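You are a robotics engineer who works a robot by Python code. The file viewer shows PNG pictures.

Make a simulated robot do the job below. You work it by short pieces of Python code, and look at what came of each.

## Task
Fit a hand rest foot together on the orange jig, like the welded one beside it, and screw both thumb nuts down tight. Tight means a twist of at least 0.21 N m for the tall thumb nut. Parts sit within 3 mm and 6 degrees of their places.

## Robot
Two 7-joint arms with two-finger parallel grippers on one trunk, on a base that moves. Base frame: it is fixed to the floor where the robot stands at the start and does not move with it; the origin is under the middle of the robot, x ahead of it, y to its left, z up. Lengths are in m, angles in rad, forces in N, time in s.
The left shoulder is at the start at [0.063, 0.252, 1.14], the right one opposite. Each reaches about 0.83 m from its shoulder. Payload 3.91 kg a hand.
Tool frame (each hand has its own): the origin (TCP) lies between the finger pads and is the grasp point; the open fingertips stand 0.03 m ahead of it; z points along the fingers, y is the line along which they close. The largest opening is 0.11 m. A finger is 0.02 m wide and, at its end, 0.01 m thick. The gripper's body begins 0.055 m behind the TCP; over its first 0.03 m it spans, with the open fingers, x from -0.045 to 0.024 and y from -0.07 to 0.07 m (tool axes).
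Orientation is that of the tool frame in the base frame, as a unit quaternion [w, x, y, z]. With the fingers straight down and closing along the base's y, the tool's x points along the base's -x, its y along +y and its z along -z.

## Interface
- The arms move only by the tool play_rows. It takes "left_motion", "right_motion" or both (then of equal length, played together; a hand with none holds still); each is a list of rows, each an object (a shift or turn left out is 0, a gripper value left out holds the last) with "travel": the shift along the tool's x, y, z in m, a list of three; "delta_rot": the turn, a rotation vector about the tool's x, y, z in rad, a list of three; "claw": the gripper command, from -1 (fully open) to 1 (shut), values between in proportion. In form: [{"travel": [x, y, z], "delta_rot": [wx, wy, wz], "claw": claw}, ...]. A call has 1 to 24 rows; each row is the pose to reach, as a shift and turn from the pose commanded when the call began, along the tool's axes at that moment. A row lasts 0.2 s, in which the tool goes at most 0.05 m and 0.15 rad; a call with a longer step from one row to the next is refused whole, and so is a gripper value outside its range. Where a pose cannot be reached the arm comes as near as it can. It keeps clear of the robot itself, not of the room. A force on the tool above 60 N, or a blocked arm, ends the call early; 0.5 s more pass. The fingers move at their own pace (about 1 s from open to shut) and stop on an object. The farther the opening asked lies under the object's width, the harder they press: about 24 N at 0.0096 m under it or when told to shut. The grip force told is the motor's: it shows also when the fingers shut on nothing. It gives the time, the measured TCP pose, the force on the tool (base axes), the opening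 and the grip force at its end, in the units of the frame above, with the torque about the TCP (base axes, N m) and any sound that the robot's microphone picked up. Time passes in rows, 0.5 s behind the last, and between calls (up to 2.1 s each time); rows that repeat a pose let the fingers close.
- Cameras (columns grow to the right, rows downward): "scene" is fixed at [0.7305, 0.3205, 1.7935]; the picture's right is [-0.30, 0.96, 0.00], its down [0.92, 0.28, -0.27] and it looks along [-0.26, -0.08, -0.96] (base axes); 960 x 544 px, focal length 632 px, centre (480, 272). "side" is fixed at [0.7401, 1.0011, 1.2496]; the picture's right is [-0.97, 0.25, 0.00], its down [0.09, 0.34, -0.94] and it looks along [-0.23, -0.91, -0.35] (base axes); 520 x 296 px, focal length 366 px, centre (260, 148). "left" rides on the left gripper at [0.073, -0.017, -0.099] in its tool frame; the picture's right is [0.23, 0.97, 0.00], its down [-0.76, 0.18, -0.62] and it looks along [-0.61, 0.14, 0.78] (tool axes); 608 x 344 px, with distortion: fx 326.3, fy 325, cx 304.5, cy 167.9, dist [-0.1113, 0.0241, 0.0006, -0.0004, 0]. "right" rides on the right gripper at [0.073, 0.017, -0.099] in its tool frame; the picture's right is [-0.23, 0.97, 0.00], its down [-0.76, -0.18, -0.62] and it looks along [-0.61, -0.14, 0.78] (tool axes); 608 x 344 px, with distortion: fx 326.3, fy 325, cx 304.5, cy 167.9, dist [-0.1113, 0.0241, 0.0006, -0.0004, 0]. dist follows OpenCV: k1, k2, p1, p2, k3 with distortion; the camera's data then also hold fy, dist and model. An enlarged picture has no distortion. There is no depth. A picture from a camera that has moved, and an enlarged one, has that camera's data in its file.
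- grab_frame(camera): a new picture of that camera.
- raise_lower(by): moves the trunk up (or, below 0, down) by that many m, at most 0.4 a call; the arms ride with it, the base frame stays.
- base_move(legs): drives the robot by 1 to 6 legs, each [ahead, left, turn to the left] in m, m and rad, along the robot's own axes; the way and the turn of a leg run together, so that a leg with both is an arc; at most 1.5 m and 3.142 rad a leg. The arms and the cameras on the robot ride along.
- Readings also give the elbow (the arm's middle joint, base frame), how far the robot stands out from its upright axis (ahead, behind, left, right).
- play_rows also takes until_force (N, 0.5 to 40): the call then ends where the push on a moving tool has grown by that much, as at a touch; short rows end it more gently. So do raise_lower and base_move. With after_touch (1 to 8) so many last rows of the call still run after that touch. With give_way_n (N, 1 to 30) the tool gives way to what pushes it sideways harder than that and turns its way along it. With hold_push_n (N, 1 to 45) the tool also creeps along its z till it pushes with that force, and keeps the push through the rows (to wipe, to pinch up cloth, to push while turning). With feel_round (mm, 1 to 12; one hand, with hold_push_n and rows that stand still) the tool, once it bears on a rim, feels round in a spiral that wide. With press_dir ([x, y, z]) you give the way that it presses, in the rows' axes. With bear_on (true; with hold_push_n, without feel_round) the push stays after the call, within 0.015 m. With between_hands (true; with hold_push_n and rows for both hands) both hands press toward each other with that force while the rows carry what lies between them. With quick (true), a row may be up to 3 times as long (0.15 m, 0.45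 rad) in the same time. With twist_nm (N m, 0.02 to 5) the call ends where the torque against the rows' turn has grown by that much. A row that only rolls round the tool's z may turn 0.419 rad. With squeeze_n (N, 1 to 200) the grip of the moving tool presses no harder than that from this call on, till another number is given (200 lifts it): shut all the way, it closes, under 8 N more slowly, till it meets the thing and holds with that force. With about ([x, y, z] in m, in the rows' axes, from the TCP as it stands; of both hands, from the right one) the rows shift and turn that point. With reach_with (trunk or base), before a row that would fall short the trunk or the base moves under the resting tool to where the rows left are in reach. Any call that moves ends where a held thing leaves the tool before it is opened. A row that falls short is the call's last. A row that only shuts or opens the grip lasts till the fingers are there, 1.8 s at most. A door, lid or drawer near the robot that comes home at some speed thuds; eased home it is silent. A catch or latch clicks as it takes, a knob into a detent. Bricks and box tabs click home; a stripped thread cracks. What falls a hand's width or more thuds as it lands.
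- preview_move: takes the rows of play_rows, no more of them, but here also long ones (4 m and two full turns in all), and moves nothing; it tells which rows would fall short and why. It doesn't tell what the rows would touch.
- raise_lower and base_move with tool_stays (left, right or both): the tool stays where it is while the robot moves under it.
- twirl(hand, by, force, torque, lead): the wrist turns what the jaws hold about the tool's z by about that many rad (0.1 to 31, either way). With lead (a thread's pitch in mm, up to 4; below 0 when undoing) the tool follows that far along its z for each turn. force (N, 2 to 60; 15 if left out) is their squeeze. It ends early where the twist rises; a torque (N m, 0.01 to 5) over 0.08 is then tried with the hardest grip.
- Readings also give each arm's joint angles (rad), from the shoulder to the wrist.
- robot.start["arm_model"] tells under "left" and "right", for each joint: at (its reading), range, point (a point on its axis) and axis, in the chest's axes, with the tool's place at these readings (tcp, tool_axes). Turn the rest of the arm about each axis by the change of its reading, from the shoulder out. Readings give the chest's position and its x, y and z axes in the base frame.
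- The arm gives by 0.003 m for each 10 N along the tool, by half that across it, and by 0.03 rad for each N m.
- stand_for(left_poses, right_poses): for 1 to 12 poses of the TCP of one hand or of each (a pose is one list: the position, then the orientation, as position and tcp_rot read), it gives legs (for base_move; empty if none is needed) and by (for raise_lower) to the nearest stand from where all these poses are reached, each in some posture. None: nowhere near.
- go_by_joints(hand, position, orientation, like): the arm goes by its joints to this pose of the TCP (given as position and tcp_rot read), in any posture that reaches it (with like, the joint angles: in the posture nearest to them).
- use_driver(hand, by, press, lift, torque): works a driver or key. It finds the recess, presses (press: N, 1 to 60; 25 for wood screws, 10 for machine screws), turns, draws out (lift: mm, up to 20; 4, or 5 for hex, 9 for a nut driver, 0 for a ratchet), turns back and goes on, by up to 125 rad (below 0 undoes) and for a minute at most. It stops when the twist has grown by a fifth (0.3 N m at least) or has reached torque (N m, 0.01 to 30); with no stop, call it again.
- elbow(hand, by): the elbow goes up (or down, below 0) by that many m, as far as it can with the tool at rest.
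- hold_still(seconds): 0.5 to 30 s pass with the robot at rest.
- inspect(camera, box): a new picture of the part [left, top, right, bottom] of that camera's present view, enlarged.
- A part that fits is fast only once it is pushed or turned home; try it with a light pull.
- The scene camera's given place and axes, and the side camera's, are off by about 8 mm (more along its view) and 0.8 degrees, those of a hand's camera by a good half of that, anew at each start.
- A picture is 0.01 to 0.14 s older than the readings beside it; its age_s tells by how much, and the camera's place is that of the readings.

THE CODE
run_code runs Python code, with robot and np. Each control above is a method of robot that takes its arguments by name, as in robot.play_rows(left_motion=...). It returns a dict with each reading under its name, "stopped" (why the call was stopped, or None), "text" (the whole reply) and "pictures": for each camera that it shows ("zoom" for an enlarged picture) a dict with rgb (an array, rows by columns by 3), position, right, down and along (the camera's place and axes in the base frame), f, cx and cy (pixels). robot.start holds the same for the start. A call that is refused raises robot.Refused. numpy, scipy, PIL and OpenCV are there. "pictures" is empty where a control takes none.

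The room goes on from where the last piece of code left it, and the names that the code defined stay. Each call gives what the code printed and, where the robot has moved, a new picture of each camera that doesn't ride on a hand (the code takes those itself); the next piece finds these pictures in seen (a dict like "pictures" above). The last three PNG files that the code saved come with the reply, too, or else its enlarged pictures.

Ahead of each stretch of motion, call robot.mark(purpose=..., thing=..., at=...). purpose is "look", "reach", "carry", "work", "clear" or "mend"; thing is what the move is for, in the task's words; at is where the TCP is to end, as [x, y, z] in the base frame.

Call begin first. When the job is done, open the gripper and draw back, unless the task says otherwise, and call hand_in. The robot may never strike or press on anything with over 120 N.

Request:
begin()

```text
The code runs in /workdir/runs/start0.
time_s: 0.0
left_position: [0.4231, 0.4316, 1.1545]
left_tcp_rot: [-0.001, 0.0, 1.0, 0.001]
left_wrist_force: [0.5, 0.3, -0.3]
left_torque: [-0.02, 0.0, -0.01]
left_opening: 0.1101
left_gripper_force: 0.0
left_joint angles: [0.166, 2.066, 0.562, 1.77, 2.082, -1.679, 0.44]
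left_elbow: [0.1379, 0.5376, 1.2965]
right_position: [0.4967, 0.0124, 1.1055]
right_tcp_rot: [0.001, 0.0, 1.0, 0.0]
right_wrist_force: [-0.3, 0.4, -0.6]
right_torque: [0.03, -0.01, 0.02]
right_opening: 0.1099
right_gripper_force: 0.0
right_joint angles: [2.187, 0.112, -1.299, 1.377, -1.473, 1.881, -1.84]
right_elbow: [0.3912, -0.2628, 1.1979]
trunk travel left (down, up): [-0.403, 0.111]
robot x, y, heading: [0.0025, -0.0006, -0.0]
stands out: [0.544, 0.29, 0.614, 0.33]
chest position: [0.0451, 0.0001, 1.149]
chest axes: [[0.8949, 0.0, -0.4463], [0.0, 1.0, 0.0], [0.4463, 0.0, 0.8949]]
at 0 s; pictures: scene, side
```

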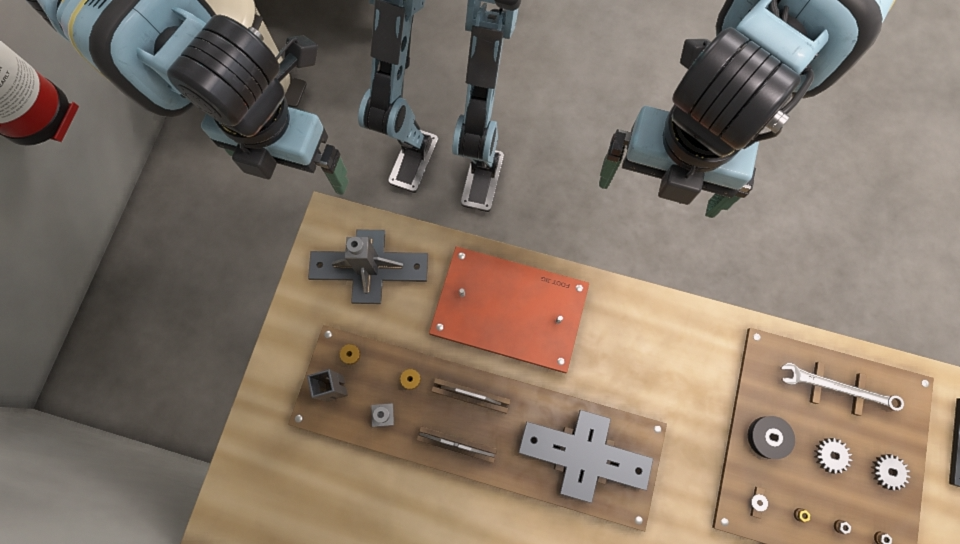

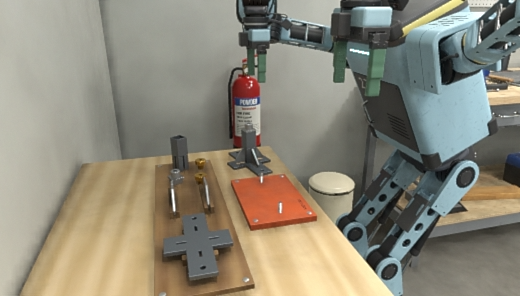

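```python
from PIL import Image
import cv2
def save(p,name):
    Image.fromarray(p['rgb']).save(name)
print(robot.start.keys())
print(robot.start['arm_model'])
a=robot.inspect(camera='scene',box=[290,210,450,320]); print(a['text']); save(a['pictures']['zoom'],'a.png')
b=robot.inspect(camera='scene',box=[280,320,520,480]); save(b['pictures']['zoom'],'b.png')
c=robot.inspect(camera='scene',box=[500,390,680,530]); save(c['pictures']['zoom'],'c.png')
print({k:(v if k!='rgb' else v.shape) for k,v in a['pictures']['zoom'].items()})
```

```text
dict_keys(['stopped', 'text', 'time_s', 'left_position', 'left_tcp_rot', 'left_wrist_force', 'left_torque', 'left_opening', 'left_gripper_force', 'left_joint angles', 'left_elbow', 'right_position', 'right_tcp_rot', 'right_wrist_force', 'right_torque', 'right_opening', 'right_gripper_force', 'right_joint angles', 'right_elbow', 'trunk travel left (down, up)', 'robot x, y, heading', 'stands out', 'chest position', 'chest axes', 'pictures', 'arm_model'])
{'left': {'at': [0.1665, 2.06734, 0.56235, 1.77011, 2.08218, -1.67813, 0.43947], 'range': [[-1.15192, 2.96706], [-0.40143, 2.56563], [-2.56563, 2.56563], [0.03491, 2.51327], [-2.86234, 2.86234], [-2.00713, 2.00713], [-3.00197, 3.00197]], 'point': [[0.02, 0.182, 0.0], [0.02, 0.252, 0.0], [0.0121, 0.3398, 0.0469], [0.0164, 0.537, 0.1744], [0.093, 0.5198, 0.2407], [0.2512, 0.4314, 0.3447], [0.2758, 0.4314, 0.2955]], 'axis': [[0.0, -1.0, 0.0], [0.9862, 0.0, 0.1658], [0.079, -0.8793, -0.4698], [0.6491, 0.403, -0.6452], [-0.7573, 0.423, -0.4976], [-0.3807, -0.905, -0.1898], [-0.4464, 0.0002, 0.8948]], 'slides': [False, False, False, False, False, False, False], 'tcp': [0.3361, 0.4314, 0.1747], 'tool_axes': [[-0.8948, 0.0, -0.4464], [0.0, 1.0, -0.0002], [0.4464, -0.0002, -0.8948]]}, 'right': {'at':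 [2.1862, 0.11153, -1.29922, 1.37741, -1.47271, 1.88077, -1.83993], 'range': [[-1.15192, 2.96706], [-0.40143, 2.56563], [-2.56563, 2.56563], [0.03491, 2.51327], [-2.86234, 2.86234], [-2.00713, 2.00713], [-3.00197, 3.00197]], 'point': [[0.02, -0.182, 0.0], [0.02, -0.252, 0.0], [0.101, -0.2631, 0.0573], [0.2881, -0.2603, 0.1993], [0.3212, -0.1789, 0.2525], [0.34, 0.0129, 0.3332], [0.3646, 0.0129, 0.284]], 'axis': [[0.0, -1.0, 0.0], [0.5772, 0.0, -0.8166], [0.8115, -0.1113, 0.5737], [-0.5805, -0.2666, 0.7694], [0.09, 0.9181, 0.386], [-0.8623, 0.2658, -0.4312], [0.4472, 0.0, -0.8944]], 'slides': [False, False, False, False, False, False, False], 'tcp': [0.4249, 0.0129, 0.1632], 'tool_axes': [[-0.8944, -0.0001, -0.4472], [-0.0001, 1.0, -0.0001], [0.4472, 0.0, -0.8944]]}}
4.95 times; it has an f, cx and cy of its own
{'position': array([0.7305, 0.3205, 1.7935]), 'right': array([-0.2959,  0.9552,  0.    ]), 'down': array([ 0.9192,  0.2847, -0.2721]), 'along': array([-0.2599, -0.0805, -0.9623]), 'f': 3123.0, 'cx': 1024.0, 'cy': 306.6, 'age_s': 0.079, 'rgb': (544, 960, 3)}
at 0 s; pictures: a.png, b.png, c.png
```

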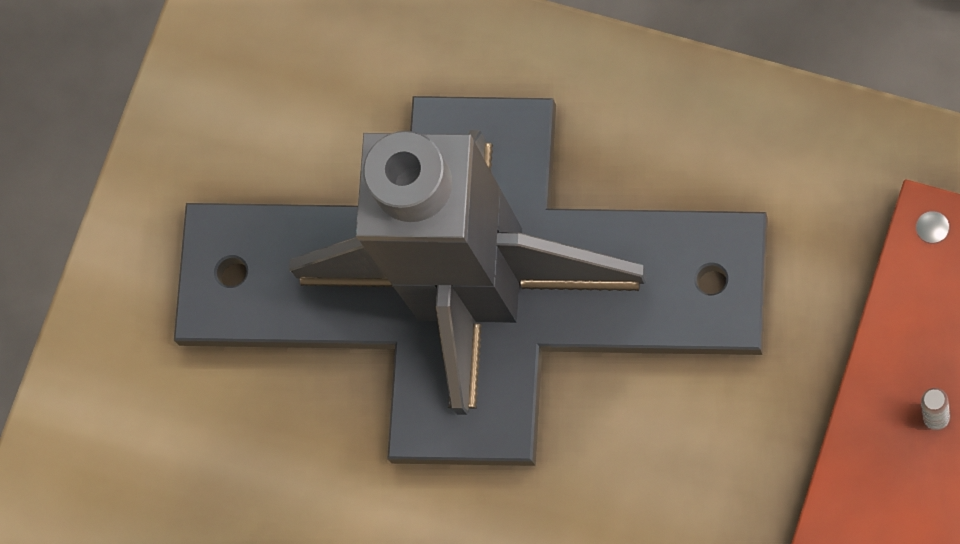

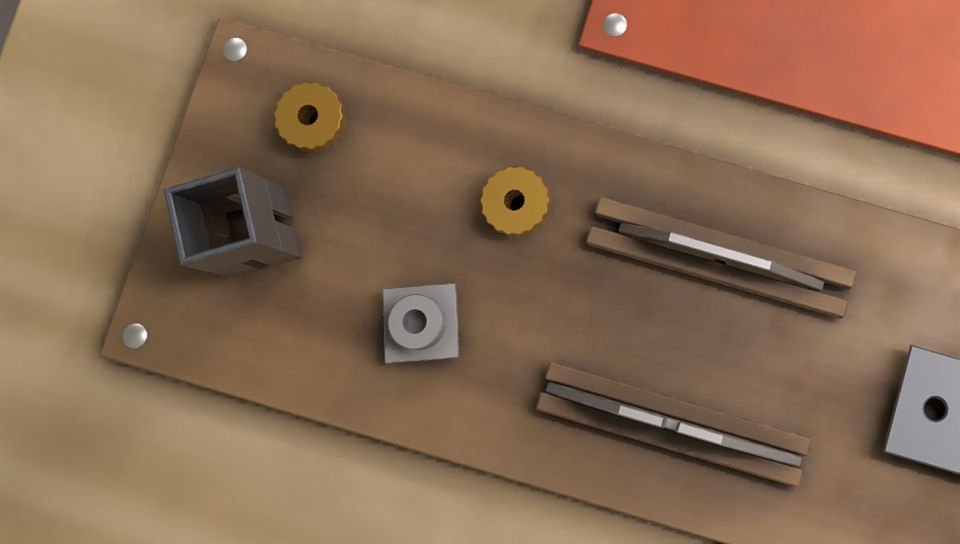

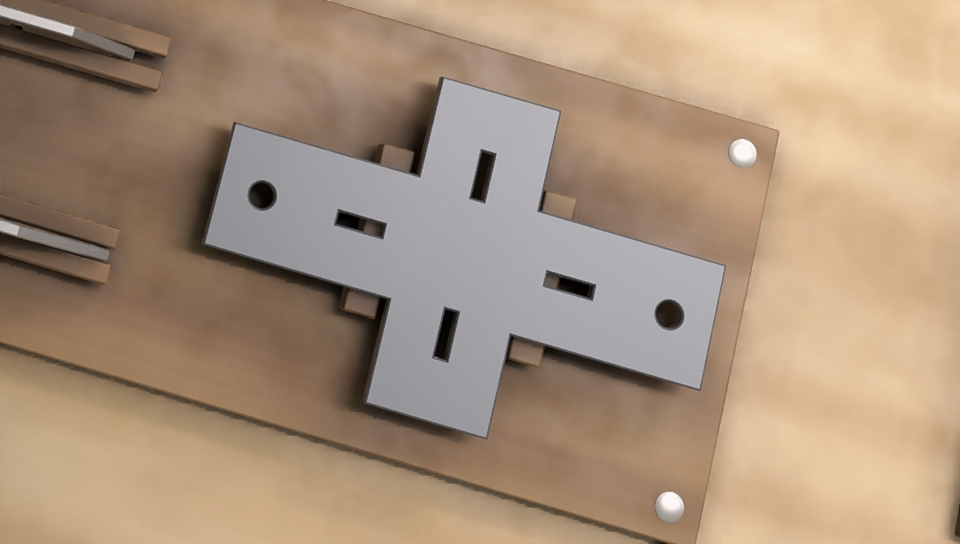

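```python
a=robot.inspect(camera='side',box=[215,118,300,182]); print(a['text']); save(a['pictures']['zoom'],'a.png')
b=robot.inspect(camera='side',box=[150,130,235,190]); save(b['pictures']['zoom'],'b.png')
c=robot.inspect(camera='side',box=[145,168,235,225]); save(c['pictures']['zoom'],'c.png')
```

```text
4.63 times; it has an f, cx and cy of its own
at 0 s; pictures: a.png, b.png, c.png
```

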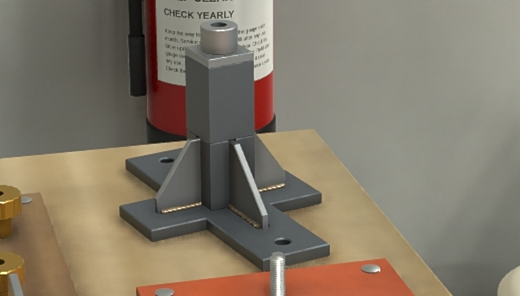

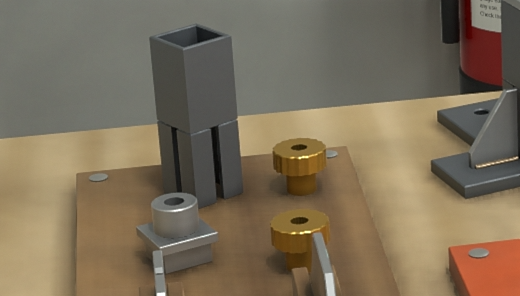

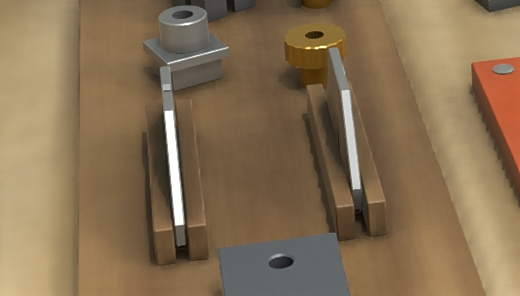

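```python
a=robot.grab_frame(camera='left'); print(a['text']); save(a['pictures']['left'],'a.png')
b=robot.grab_frame(camera='right'); save(b['pictures']['right'],'b.png')
c=robot.inspect(camera='scene',box=[420,240,600,380]); save(c['pictures']['zoom'],'c.png')
print({k:(v if k!='rgb' else v.shape) for k,v in b['pictures']['right'].items()})
```

```text
taken
{'position': array([0.4257, 0.0296, 1.2041]), 'right': array([ 2.279e-01,  9.737e-01, -3.000e-04]), 'down': array([ 0.7606, -0.1778,  0.6244]), 'along': array([ 0.6079, -0.1424, -0.7811]), 'f': 326.3, 'cx': 304.5, 'cy': 167.9, 'fy': 325.0, 'dist': array([-0.1113,  0.0241,  0.0006, -0.0004,  0.    ]), 'model': 'radial', 'age_s': 0.094, 'rgb': (344, 608, 3)}
at 0 s; pictures: a.png, b.png, c.png
```

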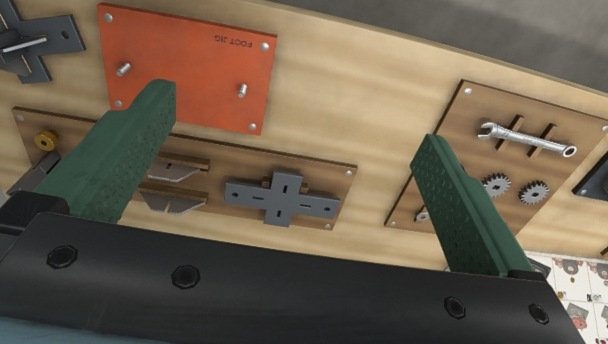

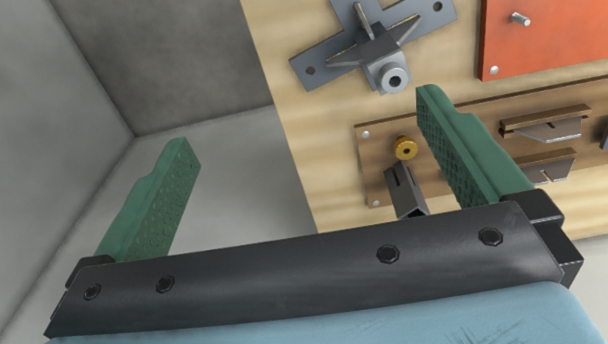

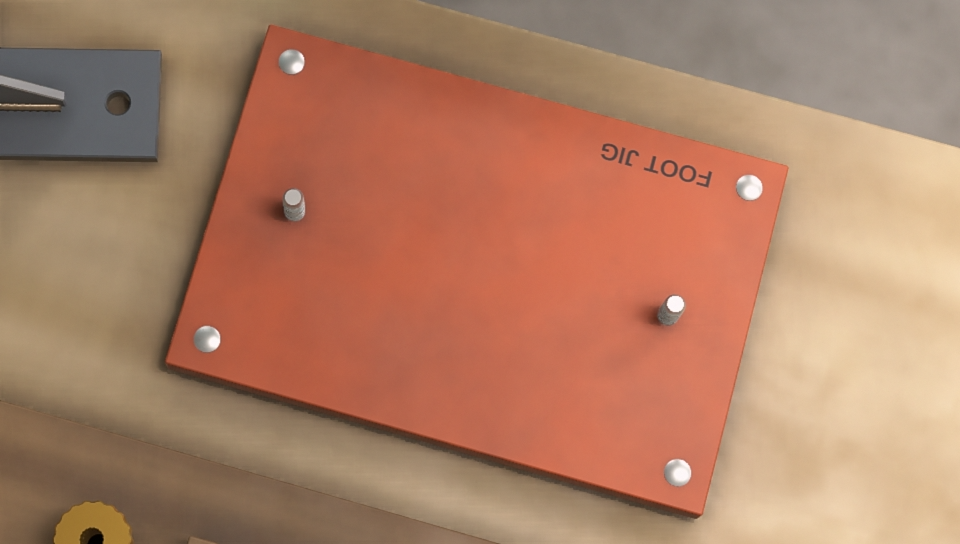

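```python
a=robot.inspect(camera='right',box=[485,95,608,195]); print(a['text']); save(a['pictures']['zoom'],'a.png')
b=robot.inspect(camera='left',box=[120,145,230,225]); save(b['pictures']['zoom'],'b.png')
c=robot.inspect(camera='left',box=[215,160,355,240]); save(c['pictures']['zoom'],'c.png')
```

```text
3.11 times; it has an f, cx and cy of its own
at 0 s; pictures: a.png, b.png, c.png
```

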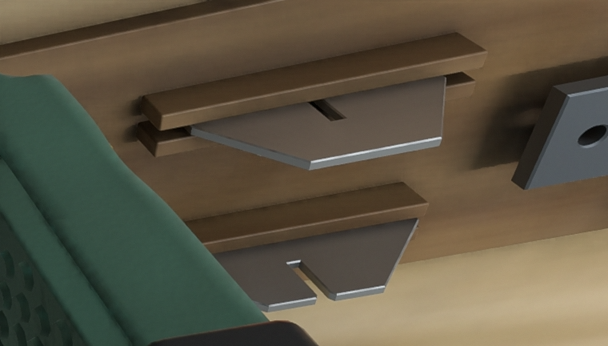

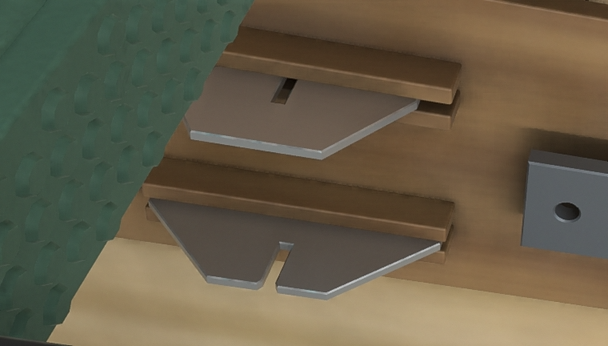

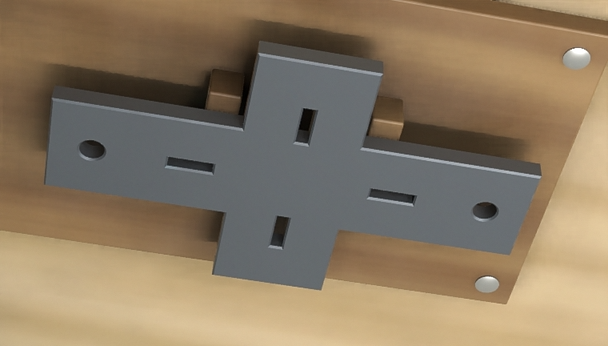

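```python
from scipy.spatial.transform import Rotation as Rot
from scipy.optimize import least_squares
import pickle
PICS={}
state={'r':robot.start}
def q2R(q): return Rot.from_quat([q[1],q[2],q[3],q[0]]).as_matrix()
def R2q(R):
    q=Rot.from_matrix(R).as_quat(); return [q[3],q[0],q[1],q[2]]
def camR(p):
    M=np.stack([p['right'],p['down'],p['along']],1); U,S,Vt=np.linalg.svd(M); return U@Vt
def shot(name,cam,box=None):
    if box is None: p=robot.grab_frame(camera=cam)['pictures'][cam]
    else: p=robot.inspect(camera=cam,box=[float(b) for b in box])['pictures']['zoom']
    p=dict(p); p['cam']=cam; PICS[name]=p; return p
def ray0(p,uv):
    if 'dist' in p and p['dist'] is not None:
        K=np.array([[p['f'],0,p['cx']],[0,p['fy'],p['cy']],[0,0,1]])
        x=cv2.undistortPointsIter(np.array([[uv]],float),K,np.array(p['dist']),None,None,(3,50,1e-9))[0,0]
    else: x=[(uv[0]-p['cx'])/p['f'],(uv[1]-p['cy'])/p.get('fy',p['f'])]
    d=camR(p)@np.array([x[0],x[1],1]); return np.array(p['position']),d/np.linalg.norm(d)
def tri(rays):
    A=np.zeros((3,3));b=np.zeros(3)
    for o,d in rays:
        M=np.eye(3)-np.outer(d,d);A+=M;b+=M@o
    X=np.linalg.solve(A,b)
    return X,[np.linalg.norm(np.cross(X-o,d)) for o,d in rays]
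np.set_printoptions(precision=4,suppress=True,linewidth=160)
for c in ['scene','side','left','right']: shot(c+'0',c)
obs={'j1':{'scene0':(461.5,256),'side0':(281,177),'left0':(108,16)},
'j2':{'scene0':(579,288),'side0':(306,214),'left0':(265,46)},
'j3':{'scene0':(561,361),'side0':(255,222),'left0':(252,127)},
'j4':{'scene0':(440,327),'side0':(237,182),'left0':(118,104),'right0':(494,70)},
'b1':{'scene0':(328,334),'right0':(365,134)},
'b4':{'scene0':(299,418),'right0':(375,203)},
'b2':{'scene0':(657,429),'side0':(246,280),'left0':(348,172)},
'b3':{'scene0':(639,520),'side0':(163,293),'left0':(328,225)}}
for k,o in obs.items(): print(k,tri([ray0(PICS[n],uv) for n,uv in o.items()]))
print(robot.start['left_position'],robot.start['left_tcp_rot'])
print({k:(v if k!='rgb' else v.shape) for k,v in PICS['left0'].items()})
p=shot('t','left',[90,0,192,58]);print({k:(v if k!='rgb' else v.shape) for k,v in p.items()})
p=shot('t','scene',[400,200,560,290]);print({k:(v if k!='rgb' else v.shape) for k,v in p.items()})
p=shot('t','scene',[400,200,500,250]);print({k:(v if k!='rgb' else v.shape) for k,v in p.items()})
```

```text
j1 (array([0.4765, 0.2103, 0.8649]), [np.float64(0.012510771356402415), np.float64(0.008023508075222202), np.float64(0.005500932636479059)])
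j2 (array([0.4761, 0.3949, 0.8665]), [np.float64(0.01571816432927345), np.float64(0.012689493246303142), np.float64(0.00478593045773134)])
j3 (array([0.588 , 0.398 , 0.8678]), [np.float64(0.013094500411960558), np.float64(0.009560538111008297), np.float64(0.005760043210939009)])
j4 (array([0.5933, 0.2106, 0.8656]), [np.float64(0.014243568063308759), np.float64(0.005181900275650366), np.float64(0.006094339603999048), np.float64(0.009081339376862448)])
b1 (array([0.6413, 0.0555, 0.8805]), [np.float64(0.004434488806475882), np.float64(0.004434488806475881)])
b4 (array([0.7656, 0.057 , 0.8737]), [np.float64(0.004769476954037798), np.float64(0.004769476954037794)])
b2 (array([0.6393, 0.553 , 0.8646]), [np.float64(0.011777645553881758), np.float64(0.009217668479377203), np.float64(0.00392406325319038)])
b3 (array([0.7631, 0.5559, 0.8675]), [np.float64(0.009614438856297798), np.float64(0.008309074394308152), np.float64(0.0022720124171052734)])
[0.4231, 0.4316, 1.1545] [-0.001, 0.0, 1.0, 0.001]
{'position': array([0.3497, 0.4154, 1.2534]), 'right': array([-0.2267,  0.9739,  0.    ]), 'down': array([0.7618, 0.1773, 0.6231]), 'along': array([ 0.6068,  0.1413, -0.7822]), 'f': 326.3, 'cx': 304.5, 'cy': 167.9, 'fy': 325.0, 'dist': array([-0.1113,  0.0241,  0.0006, -0.0004,  0.    ]), 'model': 'radial', 'age_s': 0.074, 'rgb': (344, 608, 3), 'cam': 'left'}
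{'position': array([0.3497, 0.4154, 1.2534]), 'right': array([-0.2267,  0.9739,  0.    ]), 'down': array([0.7618, 0.1773, 0.6231]), 'along': array([ 0.6068,  0.1413, -0.7822]), 'f': 1631.8, 'cx': 1172.1, 'cy': 912.1, 'age_s': 0.074, 'rgb': (346, 608, 3), 'cam': 'left'}
{'position': array([0.7305, 0.3205, 1.7935]), 'right': array([-0.2959,  0.9552,  0.    ]), 'down': array([ 0.9192,  0.2847, -0.2721]), 'along': array([-0.2599, -0.0805, -0.9623]), 'f': 3788.9, 'cx': 480.0, 'cy': 434.0, 'age_s': 0.079, 'rgb': (544, 960, 3), 'cam': 'scene'}
{'position': array([0.7305, 0.3205, 1.7935]), 'right': array([-0.2959,  0.9552,  0.    ]), 'down': array([ 0.9192,  0.2847, -0.2721]), 'along': array([-0.2599, -0.0805, -0.9623]), 'f': 6062.3, 'cx': 768.0, 'cy': 723.2, 'age_s': 0.079, 'rgb': (544, 960, 3), 'cam': 'scene'}
at 0 s; pictures: 018_zoom.png, 019_zoom.png, 020_zoom.png
```

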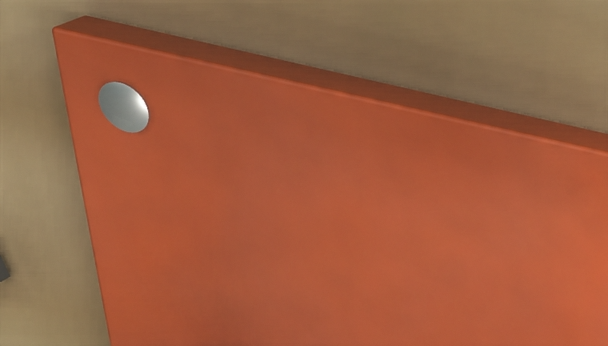

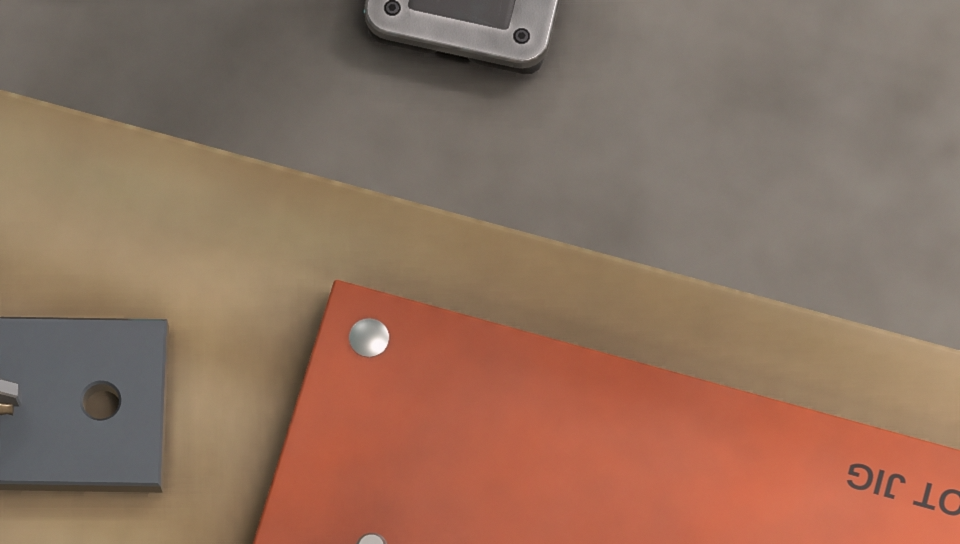

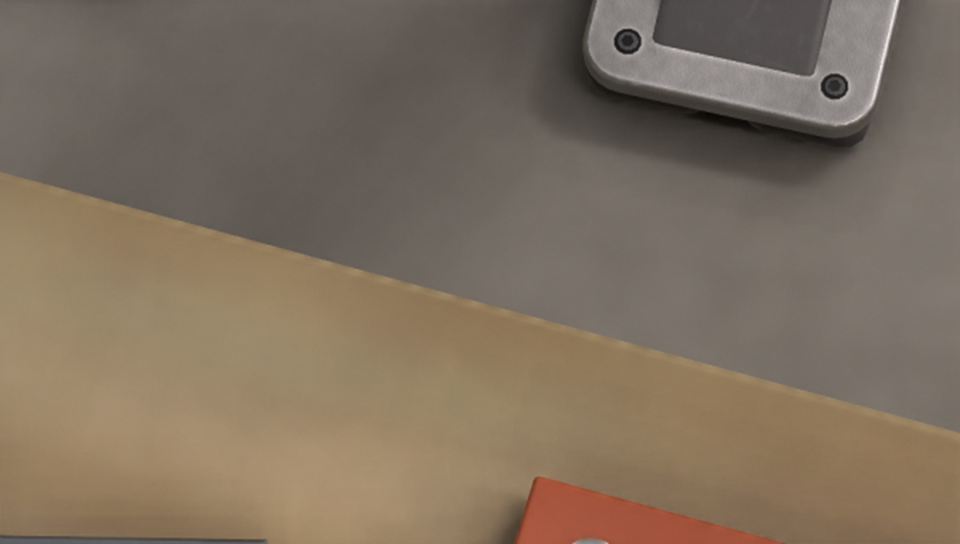

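```python
import time
SZ={'scene':(960,544,631.5),'side':(520,296,366.),'left':(608,344,326.3),'right':(608,344,326.3)}
MOS={}
def mosaic(name,cam,box,z=6):
    W,H,f0=SZ[cam]; tw,th=W/z,H/z
    if cam in('left','right'): tw*=0.93; th*=0.93
    nx=max(1,int(np.ceil((box[2]-box[0]-tw)/(tw*0.96)))+1); ny=max(1,int(np.ceil((box[3]-box[1]-th)/(th*0.96)))+1)
    xs=np.linspace(box[0],box[2]-tw,nx) if nx>1 else [np.clip((box[0]+box[2]-tw)/2,0,W-tw)]
    ys=np.linspace(box[1],box[3]-th,ny) if ny>1 else [np.clip((box[1]+box[3]-th)/2,0,H-th)]
    T=[robot.inspect(camera=cam,box=[float(x),float(y),float(x+tw),float(y+th)])['pictures']['zoom'] for y in ys for x in xs]
    F=f0*z
    ext=np.array([[(0-t['cx'])/t['f'],(0-t['cy'])/t['f'],(t['rgb'].shape[1]-t['cx'])/t['f'],(t['rgb'].shape[0]-t['cy'])/t['f']] for t in T])*F
    x0,y0=np.floor(ext[:,:2].min(0)); x1,y1=np.ceil(ext[:,2:].max(0))
    acc=np.zeros((int(y1-y0),int(x1-x0),3),np.float32); wt=np.zeros(acc.shape[:2],np.float32)
    for t,e in zip(T,ext):
        s=F/t['f']; ox,oy=int(np.floor(e[0]-x0)),int(np.floor(e[1]-y0)); w=min(int(np.ceil(e[2]-x0)),acc.shape[1])-ox; h=min(int(np.ceil(e[3]-y0)),acc.shape[0])-oy
        M=np.array([[s,0,e[0]-x0-ox+0.5*s-0.5],[0,s,e[1]-y0-oy+0.5*s-0.5]])
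        hh,ww=t['rgb'].shape[:2]
        m=np.minimum.outer(np.minimum(np.arange(hh),np.arange(hh)[::-1]),np.minimum(np.arange(ww),np.arange(ww)[::-1])).astype(np.float32).clip(0,30)
        im=cv2.warpAffine(t['rgb'].astype(np.float32),M,(w,h),flags=cv2.INTER_CUBIC,borderMode=cv2.BORDER_REPLICATE); mm=cv2.warpAffine(m,M,(w,h))
        acc[oy:oy+h,ox:ox+w]+=im*mm[...,None]; wt[oy:oy+h,ox:ox+w]+=mm
    p={k:T[0][k] for k in('position','right','down','along')}
    p.update(rgb=(acc/np.maximum(wt,1e-6)[...,None]).clip(0,255).astype(np.uint8),f=F,cx=-x0,cy=-y0,cam=cam,r={k:v for k,v in state['r'].items() if k not in('pictures','text','arm_model')})
    MOS[name]=p; return p
t=time.time()
p=mosaic('S0','scene',[280,185,680,535]); print(p['rgb'].shape,time.time()-t)
p=mosaic('D0','side',[145,118,325,296]); print(p['rgb'].shape,time.time()-t)
save(p,'a.png')
```

```text
(2102, 2402, 3) 9.9571053981781
(1069, 1081, 3) 13.966388702392578
at 0 s; pictures: a.png
```

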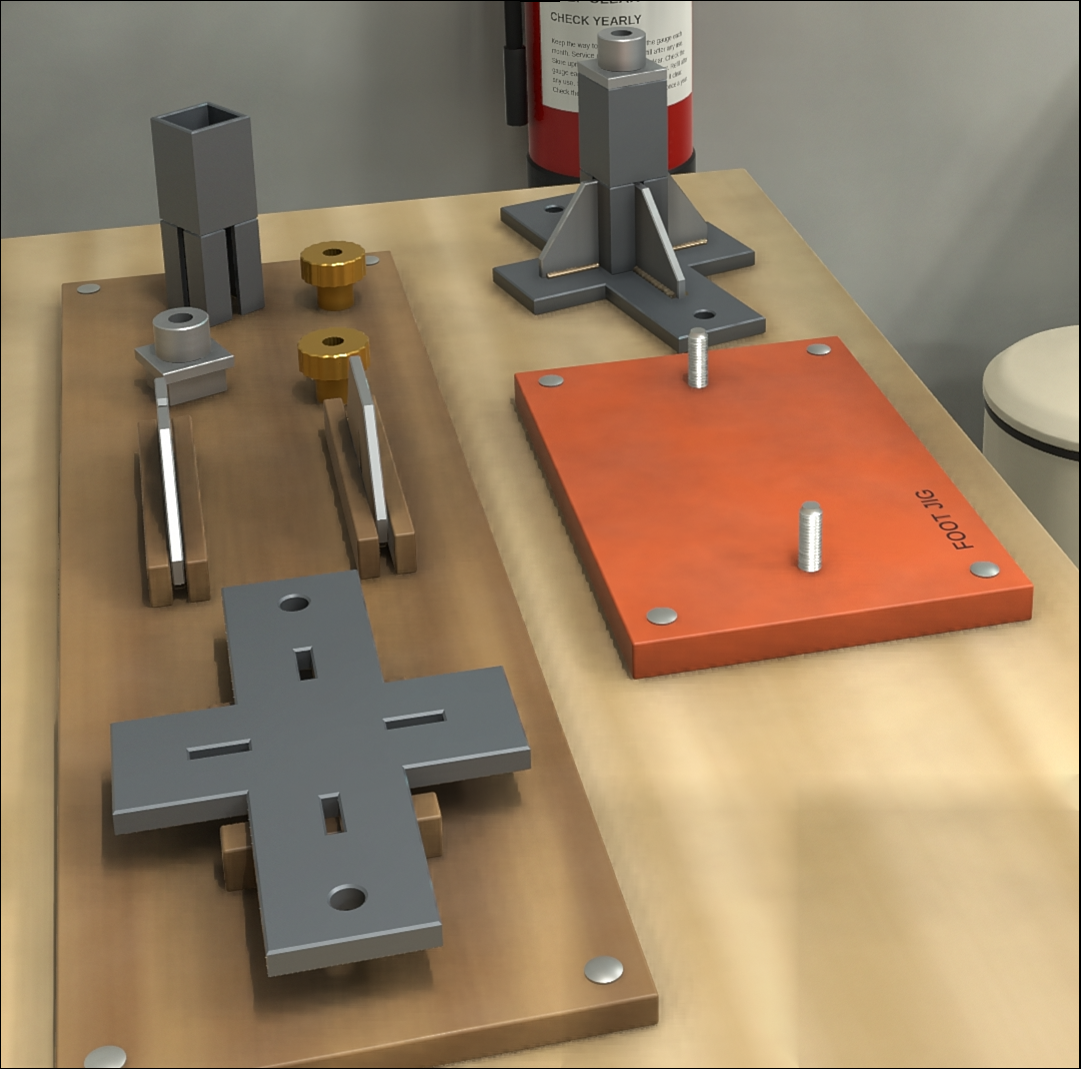

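```python
p=mosaic('L0','left',[0,0,380,240]); print(p['rgb'].shape)
p=mosaic('R0','right',[280,0,608,225]); print(p['rgb'].shape)
def view(name,fn,box=None,s=1.0,grid=100):
    im=MOS[name]['rgb'] if isinstance(name,str) else name
    if box is None: box=[0,0,im.shape[1],im.shape[0]]
    box=[int(b) for b in box]
    c=np.array(Image.fromarray(im).crop(box)); c=cv2.resize(c,None,fx=s,fy=s,interpolation=cv2.INTER_AREA if s<1 else cv2.INTER_CUBIC)
    if fn: Image.fromarray(c).save(fn)
    return c
view('S0','a.png',s=.5);view('L0','b.png',s=.5);view('R0','c.png',s=.5);
```

```text
(1635, 2537, 3)
(1541, 2217, 3)
at 0 s; pictures: a.png, b.png, c.png
```

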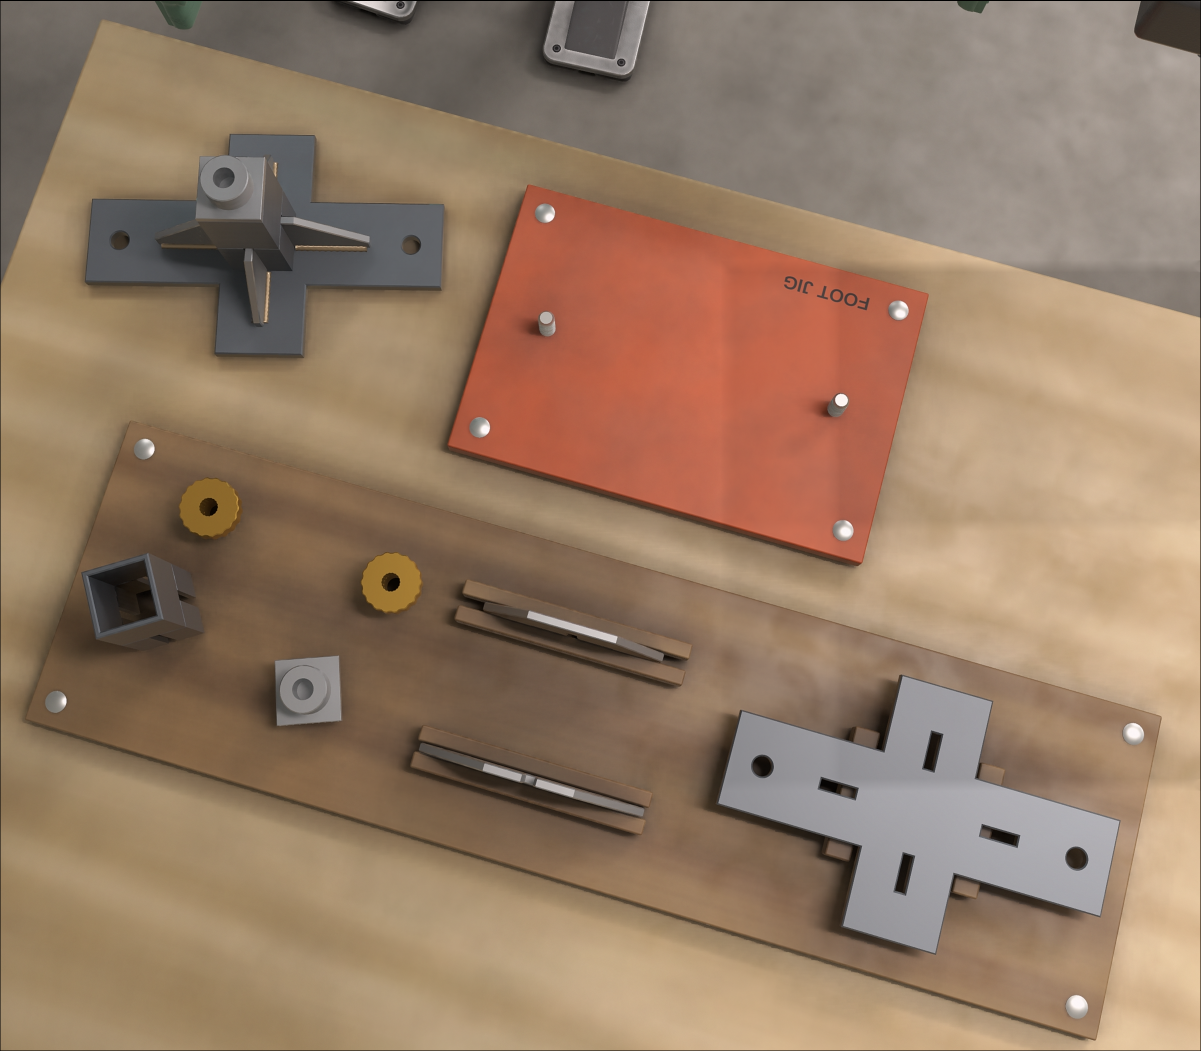

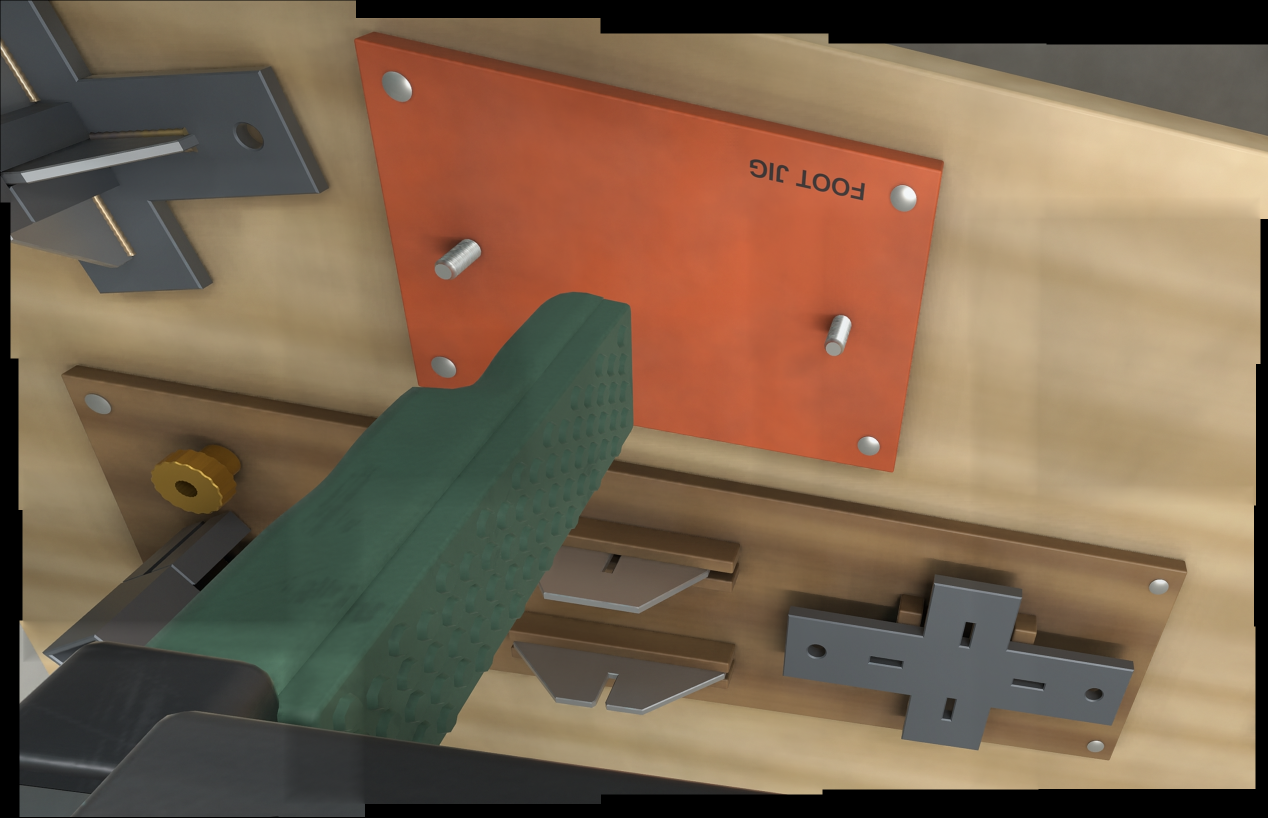

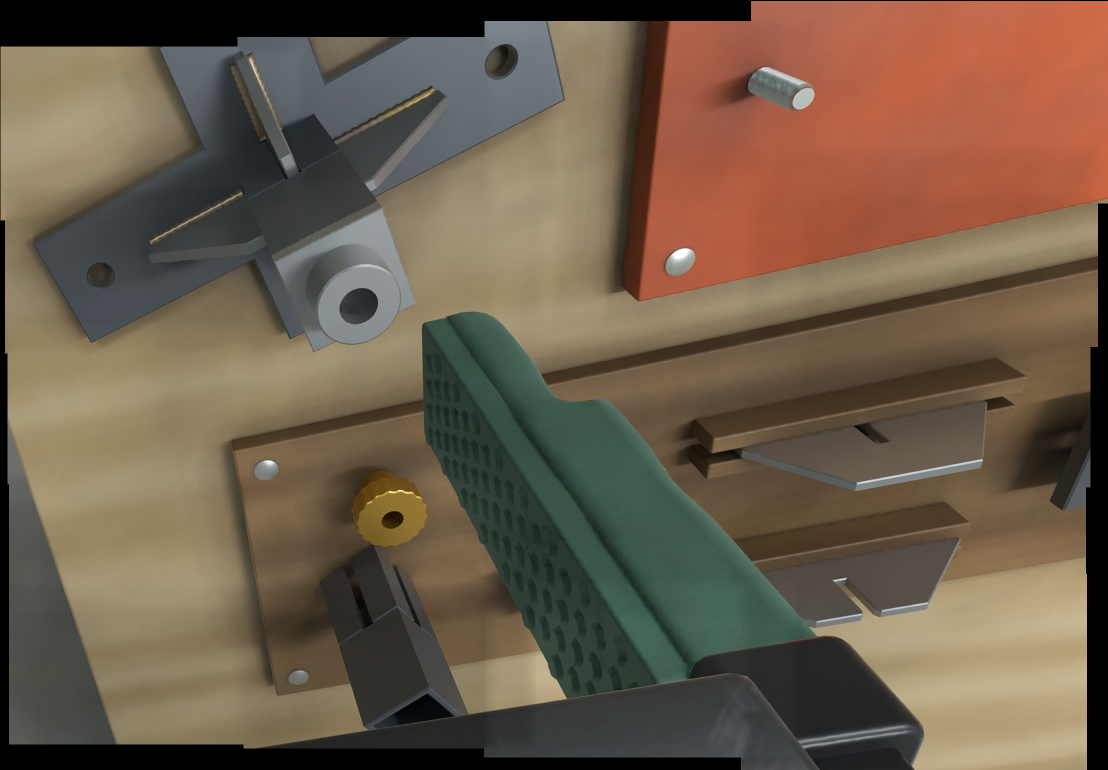

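```python
from scipy.ndimage import map_coordinates,gaussian_filter
def ell(name,c,ab,ang=0,mode='chroma',rng=(0.7,1.35)):
    im=MOS[name]['rgb']; R=int(max(ab)*2+10); x0,y0=int(c[0])-R,int(c[1])-R
    P=np.array(Image.fromarray(im).crop([x0,y0,x0+2*R,y0+2*R])).astype(float)
    P=gaussian_filter(P,(0.7,0.7,0))
    if mode=='chroma': F=((P[...,0]-P[...,2]))[...,None]
    else: F=P
    c=np.array(c,float); a,b=ab
    for it in range(3):
        th=np.linspace(0,2*np.pi,72,endpoint=False); ca,sa=np.cos(np.radians(ang)),np.sin(np.radians(ang))
        D=np.stack([a*np.cos(th)*ca-b*np.sin(th)*sa,a*np.cos(th)*sa+b*np.sin(th)*ca],1)
        rs=np.linspace(*(rng if it==0 else (max(rng[0],0.85),min(rng[1],1.15))),80)
        X=c[None,None]+D[:,None]*rs[None,:,None]
        V=np.stack([map_coordinates(F[...,k],[X[...,1]-y0-.5,X[...,0]-x0-.5],order=3) for k in range(F.shape[2])],-1)
        G=np.linalg.norm(np.gradient(V,axis=1),axis=-1)
        pts=X[np.arange(len(th)),G.argmax(1)]
        keep=np.ones(len(pts),bool)
        for k in range(5):
            (cx,cy),(A,B),an=cv2.fitEllipse(pts[keep].astype(np.float32))
            ca,sa=np.cos(np.radians(an)),np.sin(np.radians(an)); q=pts-[cx,cy]
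            e=(np.hypot((q[:,0]*ca+q[:,1]*sa)/(A/2),(-q[:,0]*sa+q[:,1]*ca)/(B/2))-1)*np.linalg.norm(q,axis=1)
            keep=np.abs(e)<=max(np.percentile(np.abs(e),75),0.3)
        c=np.array([cx,cy]);a,b,ang=A/2,B/2,an
    return c,(a,b),ang,np.std(e[keep])
def sheet(items,fn,sz=150,cols=8):
    T=[]
    for lab,name,(c,ab,ang,sd) in items:
        R=int(max(ab)*1.6+4); x0,y0=int(c[0])-R,int(c[1])-R; s=sz/(2*R)
        P=cv2.resize(np.array(Image.fromarray(MOS[name]['rgb']).crop([x0,y0,x0+2*R,y0+2*R])),(sz,sz),interpolation=cv2.INTER_CUBIC)
        for t in np.linspace(0,2*np.pi,24,endpoint=False):
            ca,sa=np.cos(np.radians(ang)),np.sin(np.radians(ang))
            x=c[0]+ab[0]*np.cos(t)*ca-ab[1]*np.sin(t)*sa; y=c[1]+ab[0]*np.cos(t)*sa+ab[1]*np.sin(t)*ca
            cv2.circle(P,(int(((x-x0)*s-.5)*16),int(((y-y0)*s-.5)*16)),12,(0,255,0),-1,cv2.LINE_AA,4)
        cv2.putText(P,f'{name} {lab} {sd:.1f}',(2,12),0,0.4,(255,255,0),1,cv2.LINE_AA); T.append(P)
    while len(T)%cols: T.append(np.zeros((sz,sz,3),np.uint8))
    Image.fromarray(np.vstack([np.hstack(T[i:i+cols]) for i in range(0,len(T),cols)])).save(fn)
OBS={}
def fitall(name,L,k=1):
    out=[]
    for lab,(x,y,a,b,ang,mode) in L.items():
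        e=ell(name,(x*k,y*k),(a*k,b*k),ang,mode); OBS[(lab,name)]=e[0]; out.append((lab,name,e))
    return out
C,G='chroma','g'
it=fitall('S0',dict(j1=(544.5,213.5,10,10,0,C),j2=(898,310.5,10.3,10,0,C),j3=(842.5,530.5,10.5,10.5,0,C),j4=(479.5,427,10.5,10,0,C),b1=(144,449,10.5,10,0,C),b2=(1133,733.5,11,11,0,C),b3=(1076.5,1006.5,11,11,0,C),b4=(55.5,701.5,11,11,0,C),h1=(762.5,766,11.5,11.5,0,G),h2=(1076.5,858.5,11.5,11.5,0,G),n1=(208.5,507,9,9,0,G),n2=(390.5,582,9,9,0,G),cap=(303,689,10.5,10.5,0,G),wb=(223.5,178,11,10,0,G),w1=(120,239.5,10,10,0,G),w2=(411.5,244.5,10,10,0,G),s1=(546,318,6.5,6.3,0,G),s2=(841,400,6.5,6.3,0,G)),2)
it+=fitall('D0',dict(j1=(819,350,12.5,5.5,-5,C),j2=(985,569,15,8,-5,C),j3=(662,615.5,15.5,8.5,-5,C),j4=(551,381,13,6,-5,C),b2=(604,969.5,19,13,-5,C),b4=(89,288.5,12,5,-5,C),h1=(294,603,15,8,-5,G),h2=(347.5,897.5,19.5,13,-5,G),n1=(332.5,252,10,4,-5,G),n2=(333.5,341.5,10.5,4.5,-5,G),cap=(181,317,12,5,-5,G),wb=(622,33,11,3.5,-5,G),w2=(704,314.5,11,5,-5,G)))
it+=fitall('L0',dict(j1=(397,86.5,17,13,45,C),j2=(903,198,13,13,0,C),j3=(868.5,445.5,11,10,0,C),j4=(443.5,367,13.5,10,35,C),b1=(98,404,14.5,9,30,C),b2=(1158.5,586.5,10,8,0,C),b3=(1095.5,746.5,8.5,6,0,C),h1=(817,651,9.5,7,5,G),h2=(1094,694,9.5,7,0,G),n1=(186,488.5,12,7,25,G),w2=(249,135.5,17,12,40,G),s1=(443.5,271,9.5,7,35,G),s2=(834,349,8,7,0,G)),2)
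it+=fitall('R0',dict(j4=(680,261.5,16,13,-35,C),b1=(266,470,12,10,0,C),b4=(298,677,10.5,8,0,C),n1=(392.5,519.5,11,9,-10,G),wb=(358.5,306,19.5,18,-20,G),w1=(100.5,274.5,14,13,0,G),w2=(501.5,61.5,18,16,-55,G),s1=(803.5,98.5,12,10,-45,G)),2)
sheet(it,'a.png')
```

```text
at 0 s; pictures: a.png
```

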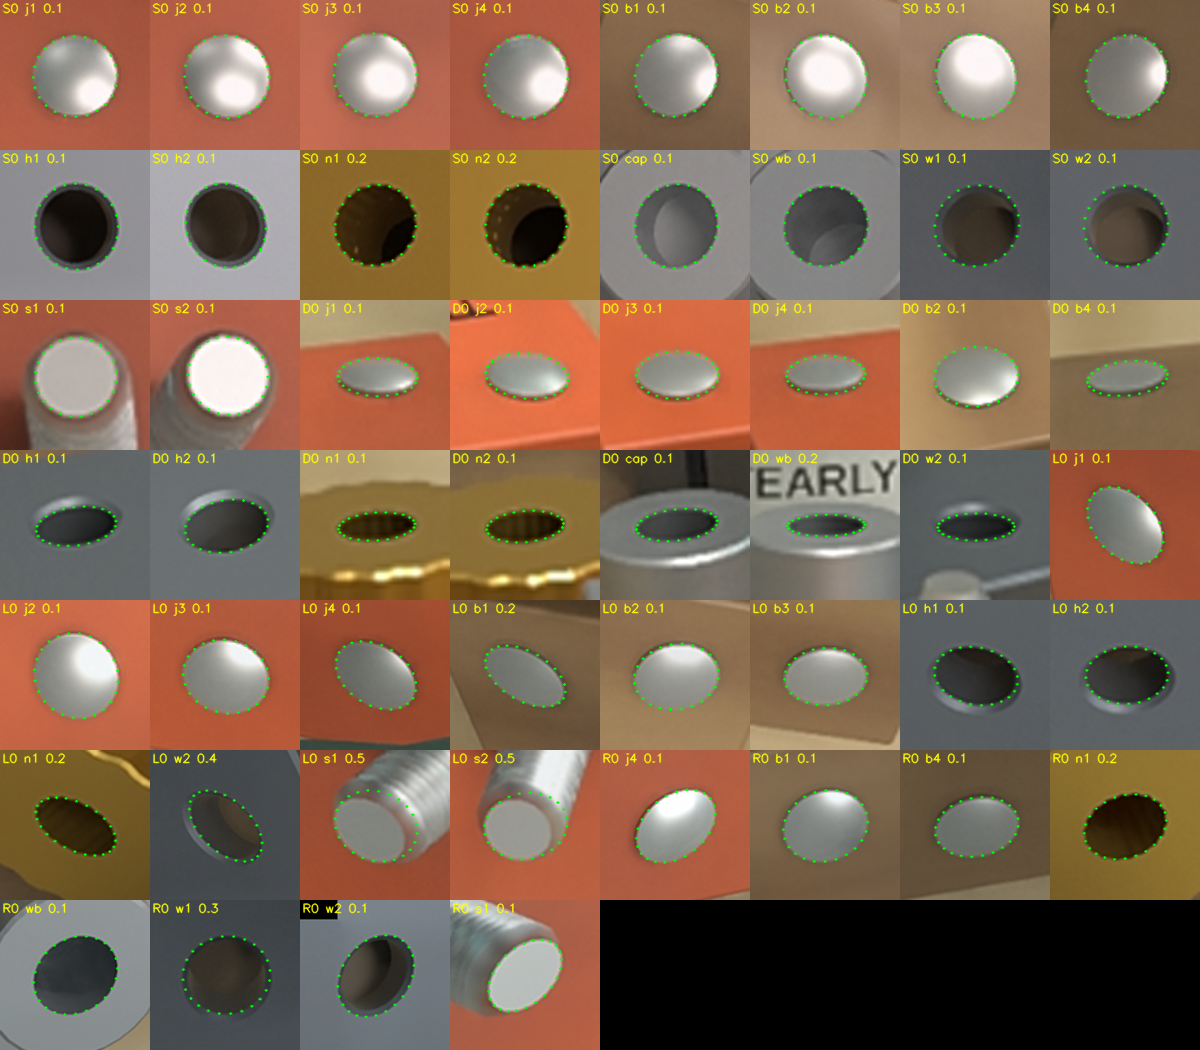

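```python
for k in [('h1','D0'),('h2','D0'),('w2','D0'),('h1','L0'),('h2','L0'),('w2','L0'),('s1','L0'),('s2','L0'),('w1','R0')]: OBS.pop(k,None)
CAMS=['scene','side','left','right']
DEL={c:np.zeros(6) for c in CAMS}; PN={}; PTS={}
def pose(name,DEL_=None,PN_=None):
    p=MOS[name]; d=(DEL_ or DEL)[p['cam']]
    if 'R' not in p: p['R']=camR(p)
    R=p['R']; o=np.array(p['position'])+R@d[:3]; R=R@Rot.from_rotvec(d[3:]).as_matrix()
    n=(PN if PN_ is None else PN_).get(p.get('same',name))
    if n is not None:
        t=np.array(p['r'][p['cam']+'_position']); Q=Rot.from_rotvec(n[3:]).as_matrix(); o=t+n[:3]+Q@(o-t); R=Q@R
    return o,R
def proj(name,X,P=None):
    o,R=P or pose(name); p=MOS[name]; c=(np.array(X)-o)@R
    return np.stack([c[...,0]/c[...,2]*p['f']+p['cx'],c[...,1]/c[...,2]*p['f']+p['cy']],-1)
def ray(name,uv):
    o,R=pose(name);p=MOS[name]; d=R@np.array([(uv[0]-p['cx'])/p['f'],(uv[1]-p['cy'])/p['f'],1]); return o,d/np.linalg.norm(d)
def onpl(name,uv,val,ax=2):
    o,d=ray(name,uv); return o+d*(val-o[ax])/d[ax]
EXTRA=[]
SP,SR=0.0003,0.001
def BA(verbose=True):
    labs=sorted({l for l,n in OBS if sum(1 for l2,_ in OBS if l2==l)>1})
    names=sorted({n for l,n in OBS}); hn=[n for n in names if MOS[n]['cam'] in('left','right') and 'same' not in MOS[n]]
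    for l in labs:
        if l not in PTS: PTS[l]=tri([ray(n,uv) for (l2,n),uv in OBS.items() if l2==l])[0]
    x0=np.concatenate([DEL[c] for c in CAMS]+[PN.get(n,np.zeros(6)) for n in hn]+[PTS[l] for l in labs])
    keys=[k for k in OBS if k[0] in labs]
    def un(x):
        D={c:x[6*i:6*i+6] for i,c in enumerate(CAMS)}; N={n:x[24+6*i:30+6*i] for i,n in enumerate(hn)}; b=24+6*len(hn)
        return D,N,{l:x[b+3*i:b+3*i+3] for i,l in enumerate(labs)}
    def res(x):
        D,N,P=un(x); PS={n:pose(n,D,N) for n in names}
        r=[(proj(n,P[l],PS[n])-OBS[(l,n)])/max(0.5,0.00008*MOS[n]['f']/np.linalg.norm(PTS[l]-MOS[n]['position'])) for l,n in keys]
        for c in CAMS:
            k=1 if c in('scene','side') else 0.55
            r.append(D[c]/(k*np.array([.006,.006,.009,.009,.009,.009])))
        for n in hn: r.append(N[n]/np.array([SP]*3+[SR]*3))
        for g in 'jb':
            z=np.array([P[g+str(i)][2] for i in(1,2,3,4)]); r.append((z-z.mean())/0.00005)
        for f in EXTRA: r.append(np.atleast_1d(f(D,N,P)))
        return np.concatenate(r)
    s=least_squares(res,x0,x_scale=0.001); D,N,P=un(s.x); DEL.update(D);PN.update(N);PTS.update(P)
    sd=un(np.sqrt(np.diag(np.linalg.inv(s.jac.T@s.jac))))
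    e=s.fun[:2*len(keys)].reshape(-1,2)
    print('rms',np.sqrt((e**2).mean()),[(k,x.round(1)) for k,x in zip(keys,e) if np.abs(x).max()>2.5])
    if verbose:
        for c in CAMS: print(c,DEL[c]*1000,sd[0][c].round(4)*1000)
        for n in hn: print(n,(PN[n]*1000).round(2))
        for l in labs: print(l,PTS[l],(sd[2][l]*1000).round(1))
BA()
print(np.linalg.norm(PTS['j1']-PTS['j2']),np.linalg.norm(PTS['j3']-PTS['j2']),np.linalg.norm(PTS['b1']-PTS['b2']),np.linalg.norm(PTS['b3']-PTS['b2']))
mosaic('S0l','scene',[590,100,770,225]);mosaic('S0r','scene',[200,100,360,200]);mosaic('D0l','side',[235,0,400,100]);mosaic('L0b','left',[390,110,560,300]);MOS['L0b']['same']='L0'
view('S0l','a.png');view('D0l','b.png');view('L0b','c.png',s=.7);
```

```text
rms 0.13625814195249977 []
scene [ -6.2575   6.2883   4.8176 -15.8216   2.6723   8.5529] [2.8 3.  4.7 1.9 2.2 2.7]
side [  2.3731  -1.1257 -10.2852  -0.3919  -6.3866   0.9418] [3.1 3.2 5.5 1.  2.7 1.5]
left [-1.9331 -1.5042  3.438  -1.8964  1.0464 -1.1329] [2.4 2.2 2.8 1.6 2.1 2.4]
right [ 1.4388 -0.2917 -7.6343  2.575   1.6092  1.5193] [2.7 2.2 2.9 1.6 2.4 2.5]
L0 [ 0.   -0.02 -0.02  0.04 -0.09  0.08]
R0 [-0.02  0.02  0.02  0.1   0.08 -0.02]
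b1 [0.6572 0.0573 0.8597] [2.9 2.7 3.7]
b2 [0.6504 0.5546 0.8597] [2.8 2.9 3.7]
b3 [0.7768 0.5563 0.8597] [3.3 3.  3.7]
b4 [0.7836 0.059  0.8597] [3.4 2.8 3.7]
cap [0.7439 0.1749 0.8913] [3.2 2.4 3.6]
j1 [0.4856 0.2115 0.8637] [2.4 2.2 3.7]
j2 [0.4832 0.396  0.8637] [2.4 2.3 3.7]
j3 [0.5975 0.3975 0.8637] [2.6 2.3 3.7]
j4 [0.5999 0.213  0.8637] [2.6 2.3 3.7]
n1 [0.6767 0.1031 0.8841] [2.9 2.6 3.6]
n2 [0.6854 0.1974 0.8842] [2.9 2.3 3.6]
s1 [0.5425 0.2302 0.887 ] [2.5 2.2 3.6]
w2 [0.5194 0.1502 0.8571] [2.5 2.4 3.7]
wb [0.5396 0.0788 0.9674] [2.6 2.6 3.2]
0.18452138665654477 0.11429075220267321 0.4973422374451285 0.12634244378621695
at 0 s; pictures: a.png, b.png, c.png
```

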